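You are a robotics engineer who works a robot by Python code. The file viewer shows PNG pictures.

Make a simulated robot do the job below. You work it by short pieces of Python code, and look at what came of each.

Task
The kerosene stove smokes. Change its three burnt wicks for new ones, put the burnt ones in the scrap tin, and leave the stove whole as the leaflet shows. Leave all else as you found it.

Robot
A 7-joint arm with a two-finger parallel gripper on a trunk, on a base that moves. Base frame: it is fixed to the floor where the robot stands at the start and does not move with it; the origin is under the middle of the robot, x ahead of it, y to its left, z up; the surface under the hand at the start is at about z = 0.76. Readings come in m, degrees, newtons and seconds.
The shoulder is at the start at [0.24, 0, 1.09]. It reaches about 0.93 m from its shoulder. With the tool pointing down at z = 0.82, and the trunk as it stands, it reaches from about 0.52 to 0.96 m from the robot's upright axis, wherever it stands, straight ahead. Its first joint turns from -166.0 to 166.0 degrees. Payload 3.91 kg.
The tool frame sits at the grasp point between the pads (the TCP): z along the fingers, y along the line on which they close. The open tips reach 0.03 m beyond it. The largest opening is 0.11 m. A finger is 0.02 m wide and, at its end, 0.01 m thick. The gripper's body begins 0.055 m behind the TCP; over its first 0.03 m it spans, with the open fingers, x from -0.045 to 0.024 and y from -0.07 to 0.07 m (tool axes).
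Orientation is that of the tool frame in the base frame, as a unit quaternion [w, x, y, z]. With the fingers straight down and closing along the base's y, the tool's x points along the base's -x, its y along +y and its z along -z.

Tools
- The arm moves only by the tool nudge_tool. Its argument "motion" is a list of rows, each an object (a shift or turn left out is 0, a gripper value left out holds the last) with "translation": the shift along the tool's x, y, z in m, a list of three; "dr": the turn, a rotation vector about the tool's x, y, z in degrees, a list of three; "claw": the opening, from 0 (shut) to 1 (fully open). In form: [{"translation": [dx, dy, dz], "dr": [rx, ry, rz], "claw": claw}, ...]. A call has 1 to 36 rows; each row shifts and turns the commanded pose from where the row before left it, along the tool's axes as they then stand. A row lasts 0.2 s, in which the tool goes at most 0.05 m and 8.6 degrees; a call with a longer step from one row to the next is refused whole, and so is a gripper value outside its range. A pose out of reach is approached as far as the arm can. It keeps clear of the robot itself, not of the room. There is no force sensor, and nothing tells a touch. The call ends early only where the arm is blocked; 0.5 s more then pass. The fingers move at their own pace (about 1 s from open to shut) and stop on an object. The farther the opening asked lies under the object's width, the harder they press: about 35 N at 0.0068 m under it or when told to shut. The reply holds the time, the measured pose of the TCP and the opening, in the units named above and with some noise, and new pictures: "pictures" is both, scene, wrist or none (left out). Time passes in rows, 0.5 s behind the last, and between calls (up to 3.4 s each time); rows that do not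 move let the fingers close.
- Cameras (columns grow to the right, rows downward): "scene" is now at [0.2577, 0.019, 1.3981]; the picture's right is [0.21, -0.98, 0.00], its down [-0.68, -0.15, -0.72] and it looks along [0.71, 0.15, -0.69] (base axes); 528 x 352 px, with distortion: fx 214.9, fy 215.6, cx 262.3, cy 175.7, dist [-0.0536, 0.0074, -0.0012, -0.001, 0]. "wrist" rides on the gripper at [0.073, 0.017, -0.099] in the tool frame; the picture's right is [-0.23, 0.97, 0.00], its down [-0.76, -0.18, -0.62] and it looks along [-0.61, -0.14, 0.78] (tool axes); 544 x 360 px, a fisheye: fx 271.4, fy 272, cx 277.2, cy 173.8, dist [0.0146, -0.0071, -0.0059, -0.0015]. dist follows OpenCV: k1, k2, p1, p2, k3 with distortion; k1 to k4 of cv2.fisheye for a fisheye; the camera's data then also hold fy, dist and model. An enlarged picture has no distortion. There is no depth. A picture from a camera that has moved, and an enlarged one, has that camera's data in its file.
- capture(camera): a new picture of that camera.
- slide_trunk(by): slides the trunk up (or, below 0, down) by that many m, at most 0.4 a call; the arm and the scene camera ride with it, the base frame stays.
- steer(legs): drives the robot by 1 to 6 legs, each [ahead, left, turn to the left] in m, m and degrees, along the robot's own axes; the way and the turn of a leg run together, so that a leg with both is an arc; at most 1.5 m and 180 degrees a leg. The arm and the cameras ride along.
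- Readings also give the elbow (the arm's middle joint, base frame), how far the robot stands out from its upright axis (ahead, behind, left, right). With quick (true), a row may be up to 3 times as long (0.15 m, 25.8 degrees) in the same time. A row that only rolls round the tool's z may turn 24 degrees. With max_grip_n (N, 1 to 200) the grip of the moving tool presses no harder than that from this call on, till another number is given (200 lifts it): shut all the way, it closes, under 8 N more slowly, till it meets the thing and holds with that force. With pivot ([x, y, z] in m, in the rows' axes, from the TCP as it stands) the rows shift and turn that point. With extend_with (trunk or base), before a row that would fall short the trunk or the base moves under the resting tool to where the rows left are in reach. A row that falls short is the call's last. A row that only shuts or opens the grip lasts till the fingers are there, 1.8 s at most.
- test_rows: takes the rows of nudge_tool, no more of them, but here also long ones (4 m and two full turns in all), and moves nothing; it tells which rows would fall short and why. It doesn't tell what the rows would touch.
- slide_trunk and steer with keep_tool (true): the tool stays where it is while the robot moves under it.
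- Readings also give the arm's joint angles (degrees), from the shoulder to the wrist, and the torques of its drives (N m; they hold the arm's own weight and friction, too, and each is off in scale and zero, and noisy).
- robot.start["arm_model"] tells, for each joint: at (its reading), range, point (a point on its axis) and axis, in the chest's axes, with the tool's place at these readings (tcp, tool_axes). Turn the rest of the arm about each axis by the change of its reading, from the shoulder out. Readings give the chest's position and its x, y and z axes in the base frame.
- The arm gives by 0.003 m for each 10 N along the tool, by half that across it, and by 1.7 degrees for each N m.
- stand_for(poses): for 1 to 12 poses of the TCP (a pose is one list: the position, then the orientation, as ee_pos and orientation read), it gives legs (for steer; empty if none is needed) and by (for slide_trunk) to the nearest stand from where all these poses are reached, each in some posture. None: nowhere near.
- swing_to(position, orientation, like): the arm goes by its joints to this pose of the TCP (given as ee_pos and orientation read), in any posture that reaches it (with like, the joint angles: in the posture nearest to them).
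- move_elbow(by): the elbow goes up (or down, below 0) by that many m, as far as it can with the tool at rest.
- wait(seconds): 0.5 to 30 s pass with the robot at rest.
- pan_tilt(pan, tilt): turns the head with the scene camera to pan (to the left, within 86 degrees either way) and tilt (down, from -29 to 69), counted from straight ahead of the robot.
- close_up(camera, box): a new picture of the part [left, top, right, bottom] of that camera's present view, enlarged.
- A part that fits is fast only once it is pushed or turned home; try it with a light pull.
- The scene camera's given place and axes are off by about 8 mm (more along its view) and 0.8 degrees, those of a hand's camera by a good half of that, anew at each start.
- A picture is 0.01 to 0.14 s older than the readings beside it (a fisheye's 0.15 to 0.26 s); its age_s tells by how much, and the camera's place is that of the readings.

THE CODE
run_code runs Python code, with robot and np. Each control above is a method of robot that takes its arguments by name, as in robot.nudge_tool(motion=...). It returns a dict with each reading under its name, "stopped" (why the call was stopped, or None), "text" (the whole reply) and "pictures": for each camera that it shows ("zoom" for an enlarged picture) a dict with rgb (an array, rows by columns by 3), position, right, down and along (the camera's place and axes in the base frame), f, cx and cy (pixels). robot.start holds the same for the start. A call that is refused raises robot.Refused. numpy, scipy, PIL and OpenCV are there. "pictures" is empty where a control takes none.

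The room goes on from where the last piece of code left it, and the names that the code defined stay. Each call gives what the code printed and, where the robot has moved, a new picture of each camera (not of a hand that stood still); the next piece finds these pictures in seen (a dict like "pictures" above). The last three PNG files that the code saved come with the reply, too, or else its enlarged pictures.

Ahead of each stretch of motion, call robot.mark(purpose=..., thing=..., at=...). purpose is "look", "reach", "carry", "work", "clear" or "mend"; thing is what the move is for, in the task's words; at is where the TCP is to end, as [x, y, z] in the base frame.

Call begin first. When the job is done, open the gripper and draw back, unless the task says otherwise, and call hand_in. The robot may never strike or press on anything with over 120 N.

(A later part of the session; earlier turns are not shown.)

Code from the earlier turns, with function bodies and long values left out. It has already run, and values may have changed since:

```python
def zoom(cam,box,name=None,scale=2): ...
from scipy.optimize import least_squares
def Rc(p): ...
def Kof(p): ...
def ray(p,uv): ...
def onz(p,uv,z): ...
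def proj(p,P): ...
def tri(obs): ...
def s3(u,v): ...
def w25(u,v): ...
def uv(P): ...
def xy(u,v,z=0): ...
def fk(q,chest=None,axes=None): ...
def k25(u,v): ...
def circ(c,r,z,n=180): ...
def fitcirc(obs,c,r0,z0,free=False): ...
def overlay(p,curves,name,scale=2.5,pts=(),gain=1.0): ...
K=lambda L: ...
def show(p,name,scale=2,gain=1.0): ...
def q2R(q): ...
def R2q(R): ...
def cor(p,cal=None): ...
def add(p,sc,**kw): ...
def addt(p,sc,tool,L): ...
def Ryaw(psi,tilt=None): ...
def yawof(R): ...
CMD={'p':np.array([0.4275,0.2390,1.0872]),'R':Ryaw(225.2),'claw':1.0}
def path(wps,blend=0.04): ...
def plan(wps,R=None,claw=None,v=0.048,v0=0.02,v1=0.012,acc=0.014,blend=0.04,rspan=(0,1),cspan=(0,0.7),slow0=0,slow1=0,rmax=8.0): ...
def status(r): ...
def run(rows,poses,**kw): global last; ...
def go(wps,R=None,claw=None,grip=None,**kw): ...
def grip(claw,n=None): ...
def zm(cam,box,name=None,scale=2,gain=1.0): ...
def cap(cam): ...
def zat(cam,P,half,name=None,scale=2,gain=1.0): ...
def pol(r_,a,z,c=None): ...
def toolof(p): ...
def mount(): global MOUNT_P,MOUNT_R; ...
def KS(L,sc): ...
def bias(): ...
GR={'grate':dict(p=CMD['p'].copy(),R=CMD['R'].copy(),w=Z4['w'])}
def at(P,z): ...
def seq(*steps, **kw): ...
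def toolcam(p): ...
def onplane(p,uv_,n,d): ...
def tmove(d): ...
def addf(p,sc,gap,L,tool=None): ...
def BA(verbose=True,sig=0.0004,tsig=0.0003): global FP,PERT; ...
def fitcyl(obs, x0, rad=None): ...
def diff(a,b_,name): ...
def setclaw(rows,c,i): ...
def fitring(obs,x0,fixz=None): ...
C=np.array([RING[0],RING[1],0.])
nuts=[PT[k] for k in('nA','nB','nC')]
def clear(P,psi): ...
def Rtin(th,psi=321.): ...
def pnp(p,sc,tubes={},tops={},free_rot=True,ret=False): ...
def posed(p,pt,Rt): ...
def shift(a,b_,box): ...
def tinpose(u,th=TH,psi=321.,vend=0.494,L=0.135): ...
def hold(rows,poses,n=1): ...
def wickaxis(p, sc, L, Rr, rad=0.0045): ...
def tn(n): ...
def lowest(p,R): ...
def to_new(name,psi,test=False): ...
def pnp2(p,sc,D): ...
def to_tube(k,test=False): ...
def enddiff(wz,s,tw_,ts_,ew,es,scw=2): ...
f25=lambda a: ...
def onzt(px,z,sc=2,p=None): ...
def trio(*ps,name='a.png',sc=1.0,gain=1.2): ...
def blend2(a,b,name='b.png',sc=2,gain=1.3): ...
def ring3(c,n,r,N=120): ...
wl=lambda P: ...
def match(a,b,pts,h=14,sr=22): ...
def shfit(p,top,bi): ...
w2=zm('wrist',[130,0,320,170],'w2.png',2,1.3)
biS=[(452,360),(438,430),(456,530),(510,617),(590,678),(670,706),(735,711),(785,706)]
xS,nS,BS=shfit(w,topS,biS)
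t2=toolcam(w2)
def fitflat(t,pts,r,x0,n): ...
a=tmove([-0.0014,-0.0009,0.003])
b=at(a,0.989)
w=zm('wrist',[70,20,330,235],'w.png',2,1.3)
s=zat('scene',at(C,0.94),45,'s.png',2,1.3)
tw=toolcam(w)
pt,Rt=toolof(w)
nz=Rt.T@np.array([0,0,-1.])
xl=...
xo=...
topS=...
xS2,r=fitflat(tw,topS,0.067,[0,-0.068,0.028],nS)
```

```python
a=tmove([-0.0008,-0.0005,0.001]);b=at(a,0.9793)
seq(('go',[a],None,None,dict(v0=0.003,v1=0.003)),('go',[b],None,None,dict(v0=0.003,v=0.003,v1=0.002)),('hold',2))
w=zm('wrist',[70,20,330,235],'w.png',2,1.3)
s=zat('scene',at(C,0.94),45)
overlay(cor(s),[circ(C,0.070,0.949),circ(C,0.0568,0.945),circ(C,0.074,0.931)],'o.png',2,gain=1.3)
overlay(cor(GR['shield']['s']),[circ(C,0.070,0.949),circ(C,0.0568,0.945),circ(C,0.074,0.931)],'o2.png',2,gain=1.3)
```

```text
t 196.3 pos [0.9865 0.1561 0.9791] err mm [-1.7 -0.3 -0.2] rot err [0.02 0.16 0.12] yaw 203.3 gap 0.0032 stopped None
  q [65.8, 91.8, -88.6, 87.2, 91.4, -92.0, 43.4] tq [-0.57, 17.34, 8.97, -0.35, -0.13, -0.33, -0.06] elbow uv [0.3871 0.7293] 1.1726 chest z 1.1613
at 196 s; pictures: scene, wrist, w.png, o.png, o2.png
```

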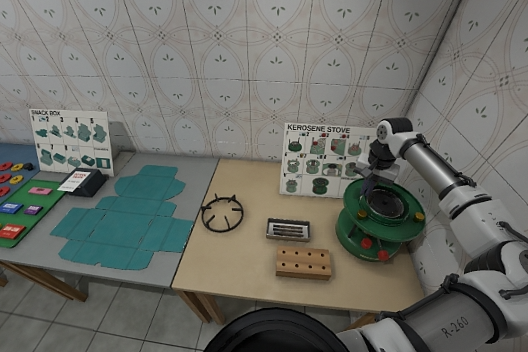

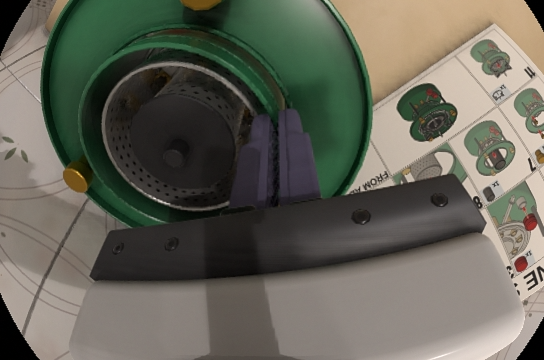

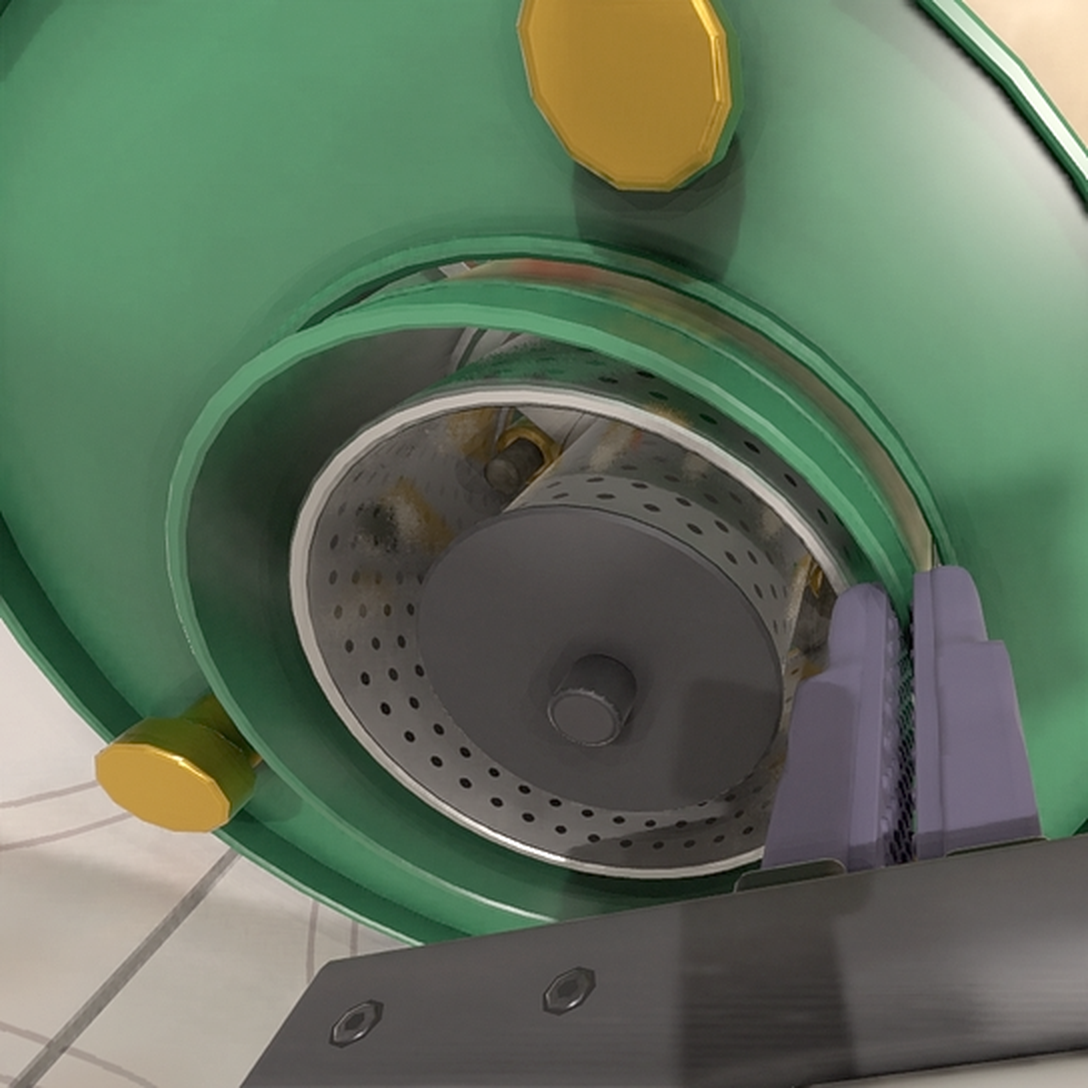

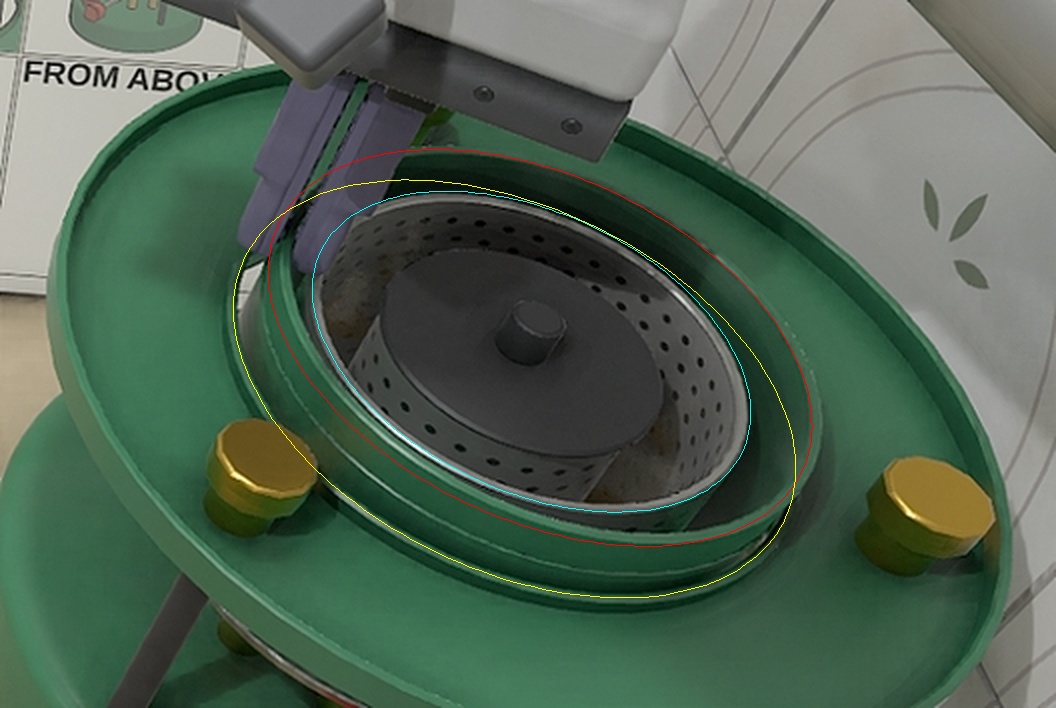

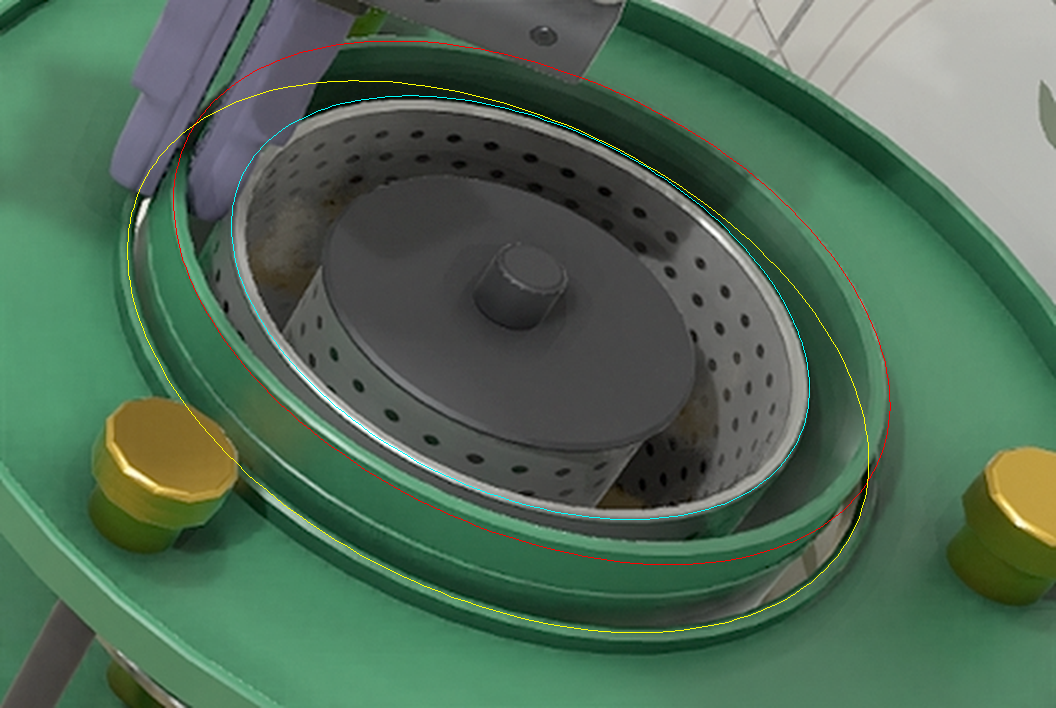

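```python
robot.mark(purpose='clear',thing='green shield',at=[float(x) for x in at(CMD['p'],1.01)])
seq(('claw',0.009/0.11),('hold',2))
w=zm('wrist',[70,20,330,235],'w.png',2,1.3)
s=zat('scene',at(C,0.94),45)
overlay(cor(s),[circ(C,0.070,0.949),circ(C,0.0568,0.945),circ(C,0.074,0.931)],'o.png',2,gain=1.3)
g=GR['grate'];trio(g['w'],g['wpark'],gain=1.3)
```

```text
t 197.5 pos [0.9866 0.1561 0.9791] err mm [-1.6 -0.3 -0.2] rot err [0.02 0.16 0.12] yaw 203.3 gap 0.0083 stopped None
  q [65.8, 91.8, -88.6, 87.2, 91.4, -92.0, 43.3] tq [-0.45, 16.76, 8.39, -0.02, -0.02, -0.21, -0.06] elbow uv [0.3871 0.7293] 1.1726 chest z 1.1613
at 198 s; pictures: scene, wrist, w.png, o.png, a.png
```

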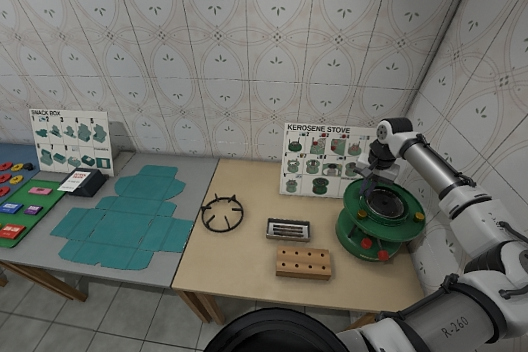

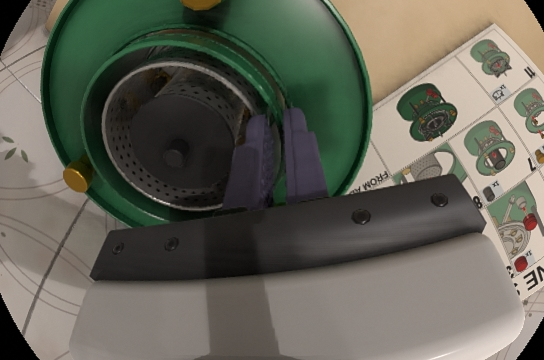

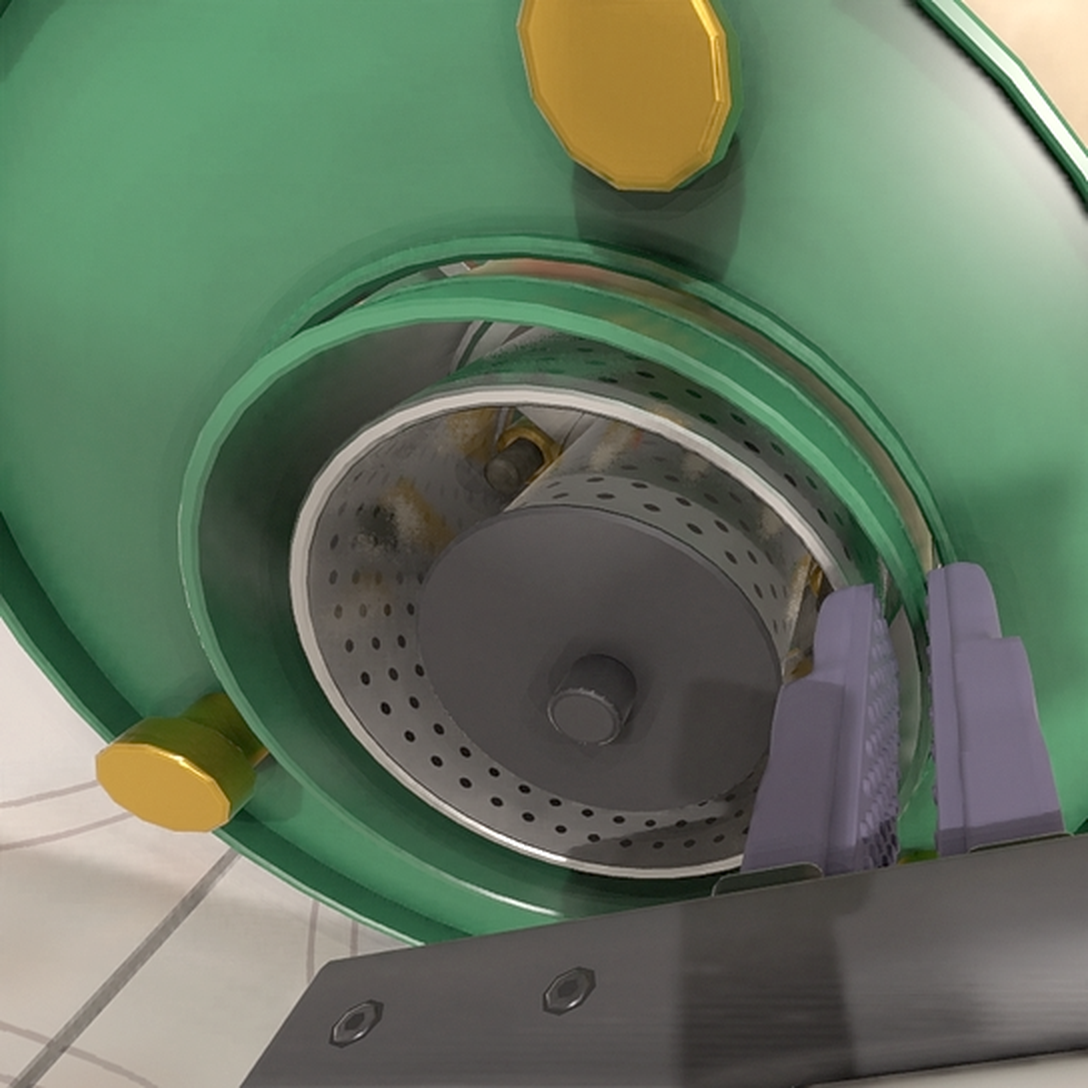

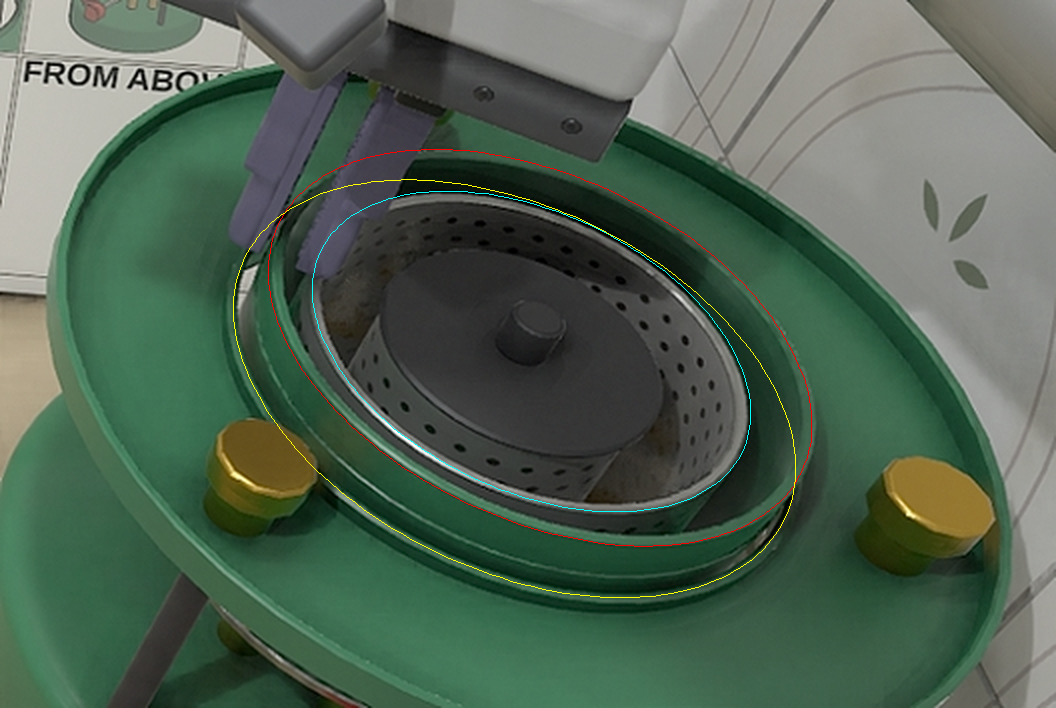

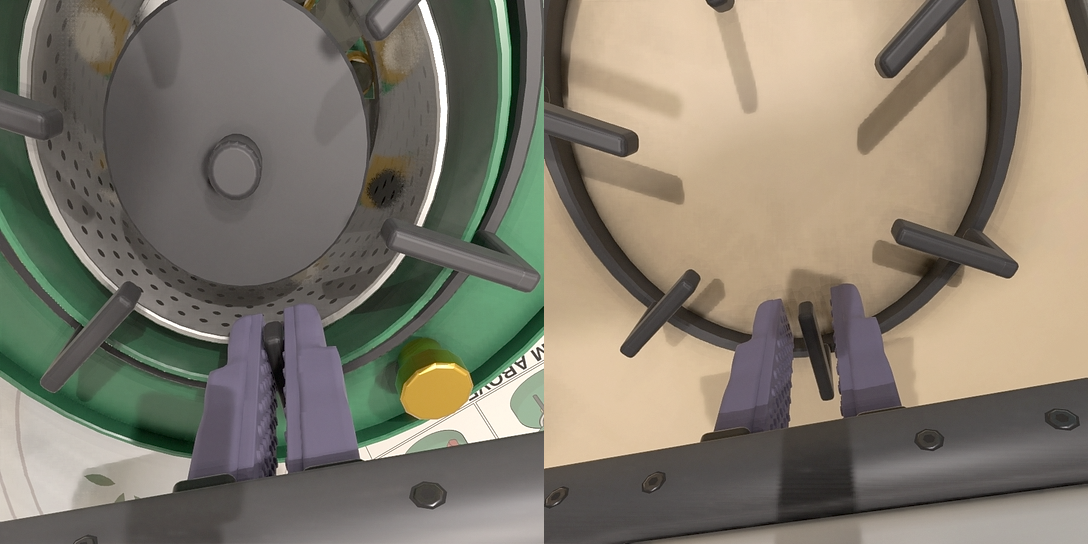

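```python
tw=toolcam(w);pt,Rt=toolof(w);nz=Rt.T@np.array([0,0,-1.])
xo,r=fitflat(tw,[(510,389),(410,402),(325,470),(290,570),(305,665),(360,752),(455,830),(560,868),(660,878),(740,868),(620,404),(720,451),(800,521),(845,587)],0.0568,[0,-0.066,0.034],nz);print('osleeve',xo*1000,r)
xs_,r=fitflat(tw,[(460,320),(360,337),(260,392),(208,470),(197,560),(222,660),(295,765),(395,852),(490,896),(570,334),(690,381),(790,450),(870,545)],0.067,[0,-0.068,0.03],nz);print('shield',xs_*1000,r)
assert 0.002<xo[2]-xs_[2]<0.0062
g=GR['grate'];p0=CMD['p'].copy();G=at(g['park'],0.8148)
rows,poses=plan([at(p0,1.022),at(xy(0.76,0.48),1.01),at(G,0.93),G],Ryaw(203.1),blend=[0.018,0.08,0.05],v0=0.012,v1=0.009,slow1=0.02,rspan=(0.2,0.7))
rows=setclaw(rows,0.02/0.11,3)
for (p,R_),row in zip(poses,rows):
    q=lowest(p,R_);print(np.round(np.r_[uv(p),p[2]],3),'rC',round(np.hypot(*(p-C)[:2]),3),'nut',round(min(np.hypot(*(p-n)[:2]) for n in nuts),3),'umax',round(uv(q)[:,0].max(),3),round(row.get('claw',-1)*110))
robot.mark(purpose='reach',thing='pan support',at=[float(x) for x in G])
run(*hold(rows,poses,2))
w=zm('wrist',[130,0,430,240]);trio(g['wpark'],w);blend2(g['wpark'],w)
s=zat('scene',at(C,0.93),45,'s.png',2,1.3)
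```

```text
osleeve [ -0.7293 -66.4258  35.9001] [-0.1  0.3 -0.7 -0.9 -0.   0.6  1.4 -0.3 -1.   0.1  0.4  0.4  0.1 -0.1]
shield [ -0.3684 -67.1023  30.106 ] [ 0.3  0.   0.1  0.1 -0.2 -0.2 -0.7  0.7  0.   0.2 -0.  -0.1 -0.3]
[0.743 0.67  0.999] rC 0.066 nut 0.086 umax 0.816 -110
[0.745 0.653 1.021] rC 0.082 nut 0.088 umax 0.818 -110
[0.749 0.607 1.018] rC 0.126 nut 0.097 umax 0.822 -110
[0.753 0.56  1.015] rC 0.172 nut 0.126 umax 0.826 20
[0.757 0.513 1.011] rC 0.219 nut 0.163 umax 0.83 -110
[0.761 0.466 1.003] rC 0.266 nut 0.204 umax 0.834 -110
[0.765 0.42  0.993] rC 0.312 nut 0.247 umax 0.838 -110
[0.77  0.374 0.98 ] rC 0.358 nut 0.29 umax 0.842 -110
[0.774 0.329 0.967] rC 0.403 nut 0.334 umax 0.846 -110
[0.778 0.283 0.954] rC 0.449 nut 0.378 umax 0.85 -110
[0.782 0.238 0.94 ] rC 0.494 nut 0.423 umax 0.854 -110
[0.785 0.205 0.909] rC 0.528 nut 0.456 umax 0.858 -110
[0.785 0.199 0.87 ] rC 0.533 nut 0.461 umax 0.858 -110
[0.785 0.199 0.845] rC 0.533 nut 0.461 umax 0.858 -110
[0.785 0.199 0.833] rC 0.533 nut 0.461 umax 0.858 -110
[0.785 0.199 0.824] rC 0.533 nut 0.461 umax 0.858 -110
[0.785 0.199 0.815] rC 0.533 nut 0.461 umax 0.858 -110
t 201.4 pos [0.6492 0.4868 0.8155] err mm [-0.   1.8  0.7] rot err [ 0.02 -0.11  0.08] yaw 203.2 gap 0.0201 stopped None
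  q [14.5, 80.7, -100.1, 79.9, 82.3, -78.6, 89.1] tq [-0.61, 16.72, 7.9, 0.81, -0.08, -0.18, -0.03] elbow uv [0.5867 0.4908] 1.0966 chest z 1.1596
at 201 s; pictures: scene, wrist, a.png, b.png, s.png
```

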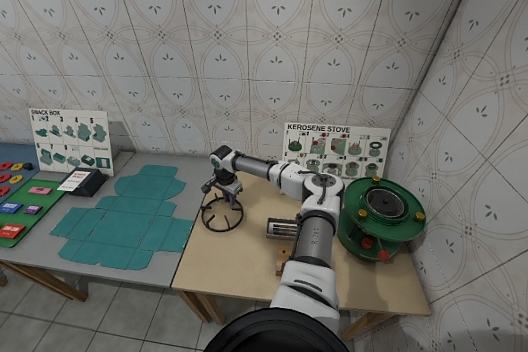

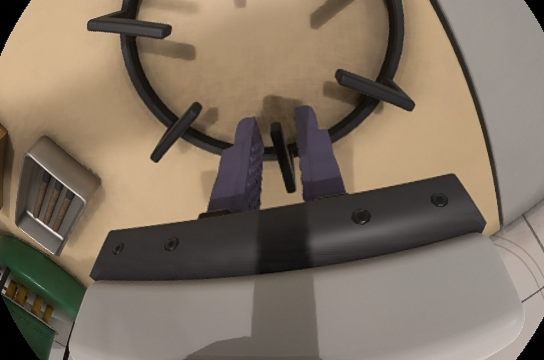

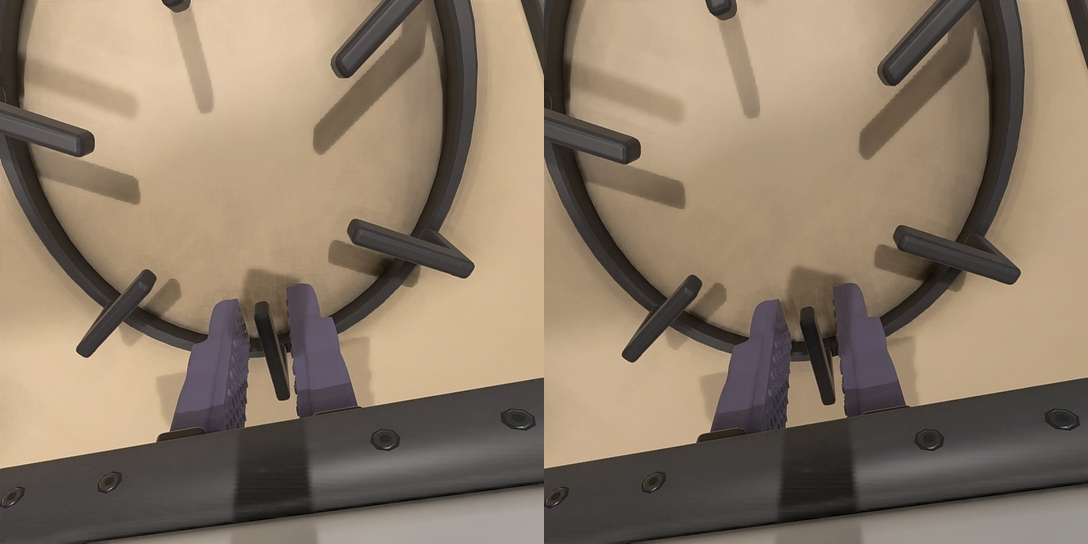

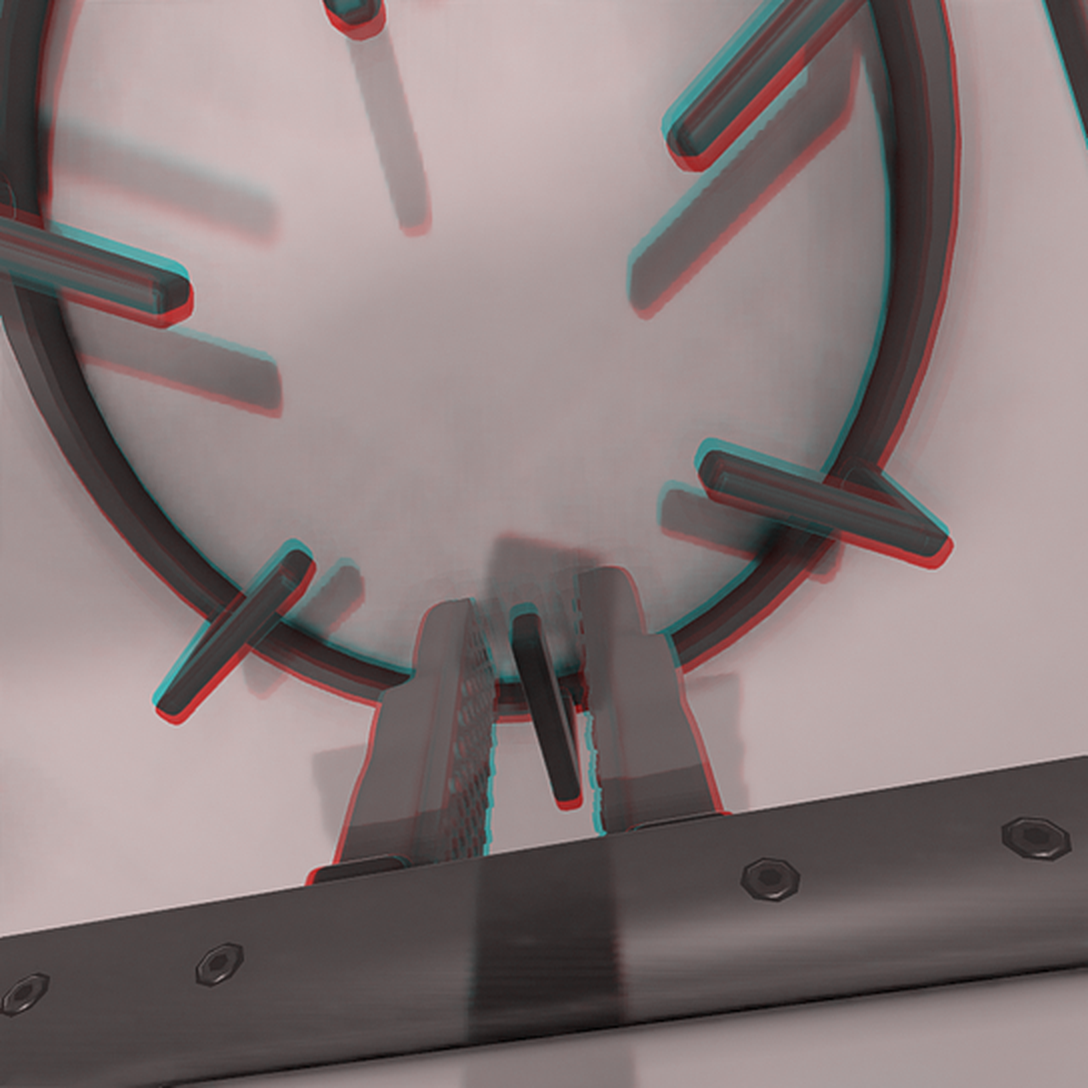

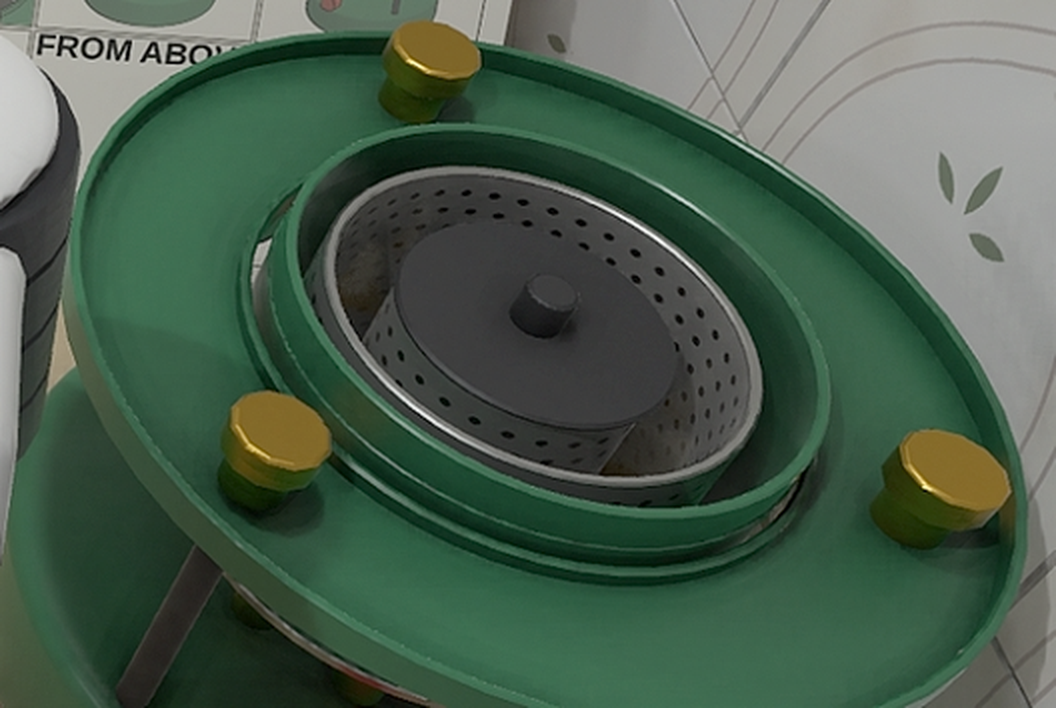

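```python
grip(0,60)
wg=zm('wrist',[150,0,400,220]);blend2(g['w'],wg)
show(GR['shield']['w'],'a.png',2,1.3)
cands={k:v for k,v in globals().items() if isinstance(v,dict) and 'rgb' in v}
print([(k,v.get('cam'),round(v['f']),np.round(v['position'],3).tolist()) for k,v in cands.items()])
```

```text
t 202.4 pos [0.6492 0.4868 0.8154] err mm [-0.   1.8  0.6] rot err [ 0.02 -0.11  0.08] yaw 203.2 gap 0.0051 stopped None
  q [14.5, 80.7, -100.1, 79.9, 82.3, -78.6, 89.1] tq [-0.51, 16.74, 7.73, 0.86, 0.0, -0.14, -0.05] elbow uv [0.5867 0.4908] 1.0966 chest z 1.1596
[('S0', 'scene', 215, [0.258, 0.019, 1.398]), ('W0', 'wrist', 271, [0.357, 0.254, 1.116]), ('w', 'wrist', 372, [0.573, 0.471, 0.913]), ('S1a', 'scene', 215, [0.461, -0.038, 1.398]), ('S1', 'scene', 215, [0.462, -0.038, 1.47]), ('W1', 'wrist', 271, [0.364, 0.198, 1.186]), ('v', 'wrist', 271, [0.364, 0.198, 1.186]), ('W2', 'wrist', 271, [0.7, 0.146, 1.161]), ('S2', 'scene', 215, [0.461, -0.038, 1.471]), ('W3', 'wrist', 271, [0.981, 0.101, 1.129]), ('a0', 'scene', 1405, [0.254, 0.016, 1.4]), ('a1', 'scene', 1046, [0.462, -0.043, 1.471]), ('w3', 'wrist', 466, [0.983, 0.102, 1.135]), ('wf', 'wrist', 1581, [0.577, 0.472, 0.915]), ('S4', 'scene', 215, [0.461, -0.038, 1.473]), ('s', 'scene', 1182, [0.461, -0.038, 1.468]), ('lf', 'scene', 859, [0.461, -0.043, 1.467]), ('sb', 'scene', 1008, [0.461, -0.043, 1.472]), ('wa', 'wrist', 1361, [1.034, 0.009, 0.998]), ('wb', 'wrist', 1361, [1.035, 0.012, 1.002]), ('ws', 'wrist', 442, [0.844, 0.271, 0.956]), ('t', 'wrist', 663, [0.072, 0.016, -0.104]), ('tf', 'wrist', 1534, [0.073, 0.016, -0.102]), ('tw', 'wrist', 406, [0.073, 0.016, -0.102]), ('t2', 'wrist', 606, [0.073, 0.016, -0.102]), ('s_', 'scene', 1483, [0.462, -0.044, 1.463]), ('wg', 'wrist', 466, [0.573, 0.471, 0.913]), ('wc',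 'wrist', 1361, [1.034, 0.011, 0.999]), ('W', 'wrist', 271, [0.917, 0.132, 1.089]), ('S', 'scene', 215, [0.461, -0.038, 1.46]), ('w_', 'wrist', 442, [1.02, 0.015, 1.028]), ('w0', 'wrist', 712, [1.096, 0.115, 0.999]), ('s0', 'scene', 2245, [0.461, -0.038, 1.469]), ('w1', 'wrist', 712, [1.095, 0.116, 1.007]), ('s1', 'scene', 1182, [0.461, -0.038, 1.469]), ('w2', 'wrist', 606, [0.91, 0.146, 1.159]), ('ts', 'scene', 1182, [0.462, -0.044, 1.465]), ('t0', 'wrist', 495, [0.073, 0.016, -0.102]), ('t_', 'wrist', 495, [0.073, 0.016, -0.102]), ('wr', 'wrist', 495, [0.917, 0.132, 1.058]), ('wS', 'wrist', 406, [0.388, 0.353, 0.977]), ('wS2', 'wrist', 406, [0.389, 0.354, 1.006])]
at 202 s; pictures: scene, wrist, b.png, a.png
```

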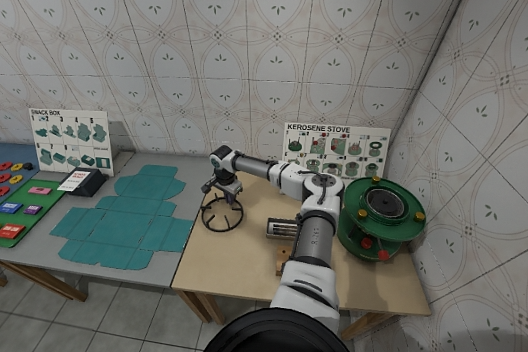

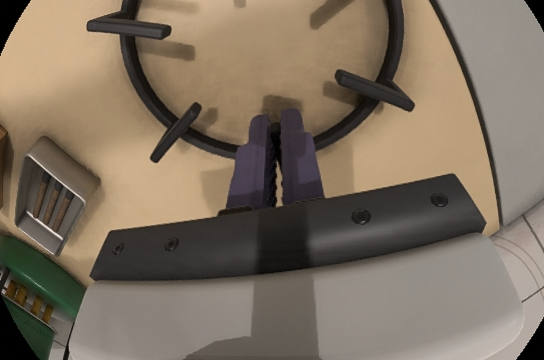

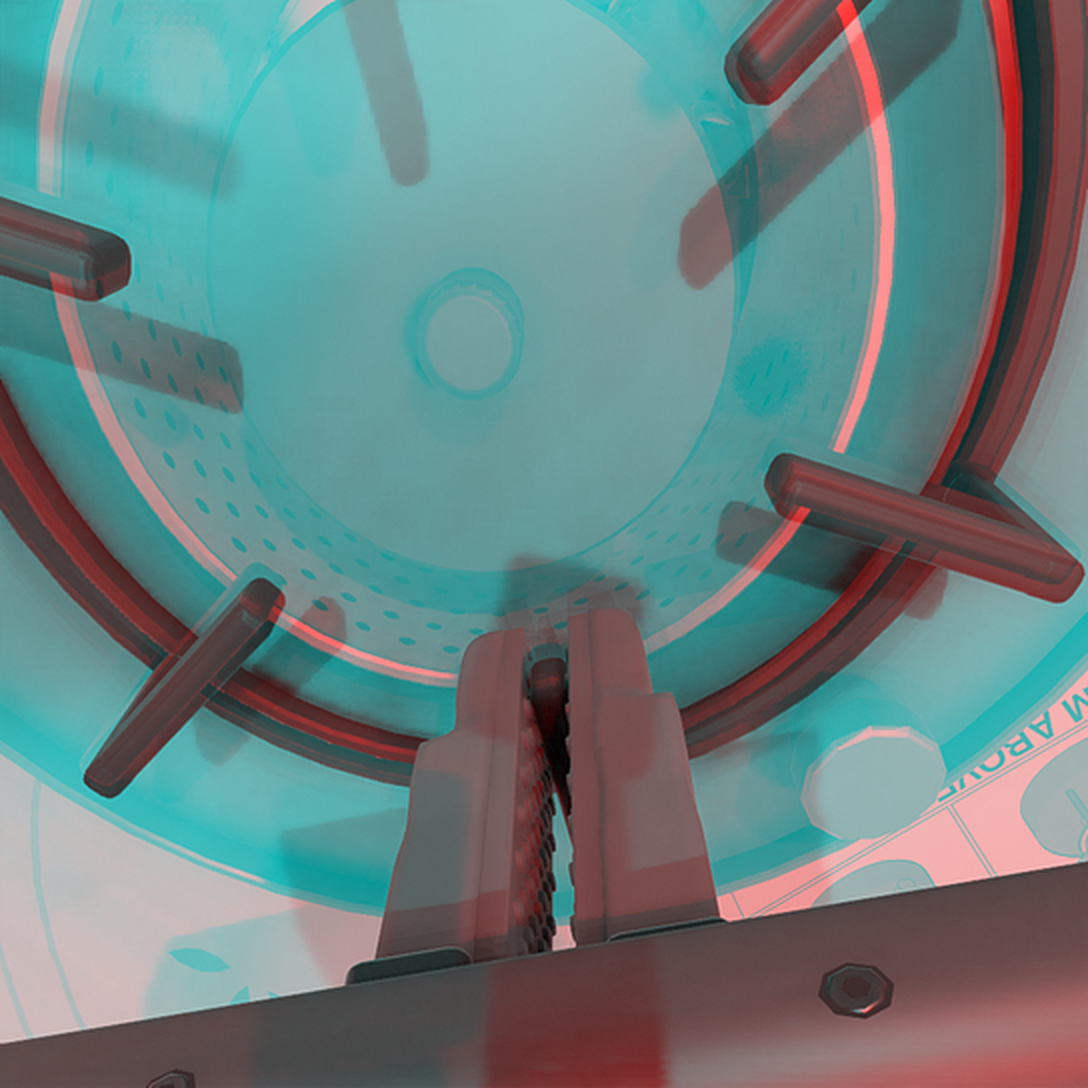

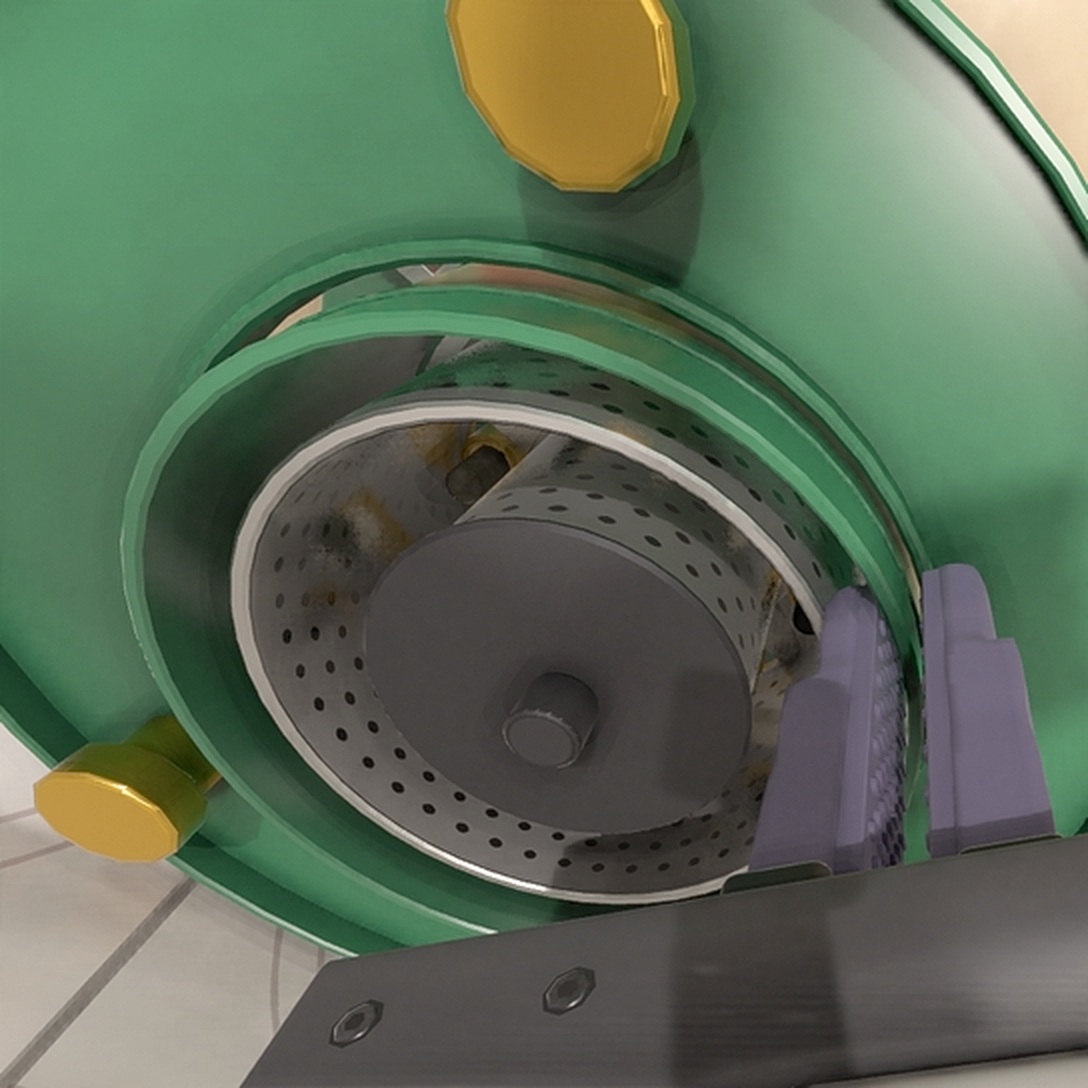

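```python
t0=toolcam(GR['shield']['w']);nz0=np.array([0,0,1.])
xo0,r=fitflat(t0,[(460,403),(360,415),(270,480),(231,580),(245,675),(305,768),(400,850),(510,893),(610,903),(700,895),(580,417),(690,470),(770,540),(820,610)],0.0568,[0,-0.07,0.026],nz0);print('osleeve',xo0*1000,r)
xs0,r=fitflat(t0,[(420,335),(320,348),(215,400),(155,485),(142,575),(165,675),(240,785),(340,868),(440,915),(540,346),(660,390),(770,465),(855,560)],0.067,[0,-0.07,0.022],nz0);print('shield',xs0*1000,r)
p0=CMD['p'].copy();T=g['p']+CMD['R']@np.array([0.0008,0,0])+np.array([0.0004,-0.0006,0]);H=at(T,1.002)
rows,poses=plan([at(p0,0.96),at(xy(0.775,0.48),1.06),at(H,1.06),H],None,blend=[0.06,0.08,0.025],v0=0.012,v1=0.007,slow1=0.012)
e=np.array([0.05,0,0.058])
for p,R_ in poses:
    E=p+R_@e;print(np.round(np.r_[uv(p),p[2]],3),'ring',np.round(np.r_[uv(E),E[2]],3),'rC',round(np.hypot(*(E-C)[:2]),3))
print(len(rows),robot.test_rows(motion=rows)['text'])
```

```text
osleeve [  0.7543 -70.682   26.9642] [-0.3 -0.1 -0.8 -0.9 -0.1  0.2  1.9  0.7 -1.4 -0.8  0.6  0.6  0.2  0.1]
shield [  0.4498 -68.8078  20.6983] [-0.3 -0.2 -0.1 -0.2 -0.2  0.3  0.4  0.6 -0.8  0.2  0.3  0.1 -0. ]
[0.785 0.199 0.834] ring [0.741 0.176 0.776] rC 0.552
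[0.785 0.199 0.866] ring [0.741 0.176 0.808] rC 0.552
[0.785 0.2   0.909] ring [0.741 0.176 0.851] rC 0.552
[0.785 0.215 0.952] ring [0.741 0.192 0.894] rC 0.536
[0.783 0.253 0.979] ring [0.739 0.229 0.921] rC 0.499
[0.782 0.296 0.995] ring [0.738 0.273 0.937] rC 0.455
[0.78 0.34 1.01] ring [0.736 0.317 0.952] rC 0.411
[0.779 0.384 1.026] ring [0.734 0.36  0.968] rC 0.368
[0.777 0.427 1.041] ring [0.733 0.404 0.983] rC 0.324
[0.775 0.472 1.052] ring [0.731 0.449 0.994] rC 0.279
[0.772 0.518 1.058] ring [0.728 0.495 1.   ] rC 0.233
[0.769 0.564 1.06 ] ring [0.725 0.541 1.002] rC 0.187
[0.766 0.611 1.06 ] ring [0.722 0.587 1.002] rC 0.14
[0.763 0.657 1.06 ] ring [0.719 0.634 1.002] rC 0.094
[0.76  0.703 1.06 ] ring [0.716 0.68  1.002] rC 0.048
[0.757 0.744 1.056] ring [0.713 0.72  0.998] rC 0.007
[0.756 0.753 1.031] ring [0.712 0.729 0.973] rC 0.002
[0.756 0.753 1.016] ring [0.712 0.729 0.958] rC 0.002
[0.756 0.753 1.009] ring [0.712 0.729 0.951] rC 0.002
[0.756 0.753 1.002] ring [0.712 0.729 0.944] rC 0.002
20 every row is in reach
at 202 s; pictures: scene, wrist
```

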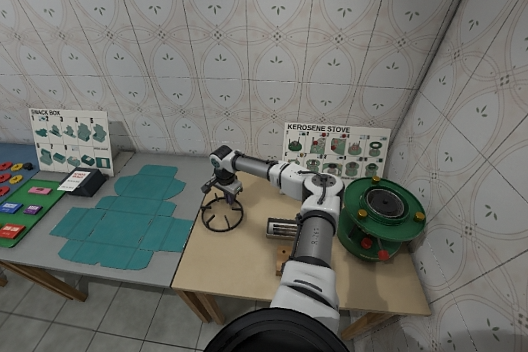

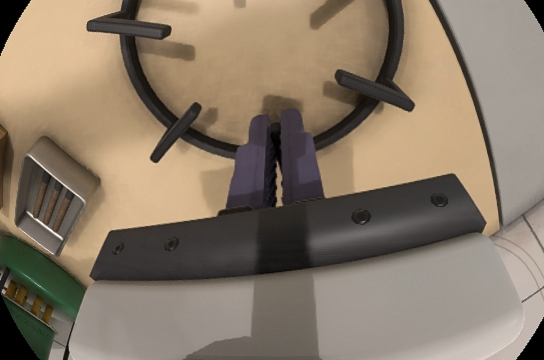

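```python
H=at(T,1.016)
rows,poses=plan([at(p0,0.96),at(xy(0.775,0.48),1.06),at(H,1.06),H],None,blend=[0.06,0.08,0.025],v0=0.012,v1=0.007)
robot.mark(purpose='carry',thing='pan support',at=[float(x) for x in T])
run(*hold(rows,poses,2))
w=zm('wrist',[150,0,400,220],'w.png',2,1.3);blend2(wg,w)
s=zat('scene',at(C,0.95),50,'s.png',2,1.3)
W=cap('wrist')
```

```text
t 206.9 pos [1.0613 0.1126 1.0159] err mm [ 0.4 -1.7 -0.1] rot err [0.   0.   0.08] yaw 203.2 gap 0.0051 stopped None
  q [64.2, 93.3, -85.5, 70.9, 91.7, -95.3, 28.9] tq [-0.19, 19.91, 8.64, 0.37, 0.06, -0.27, -0.02] elbow uv [0.3968 0.7237] 1.1849 chest z 1.1618
at 207 s; pictures: scene, wrist, w.png, b.png, s.png
```

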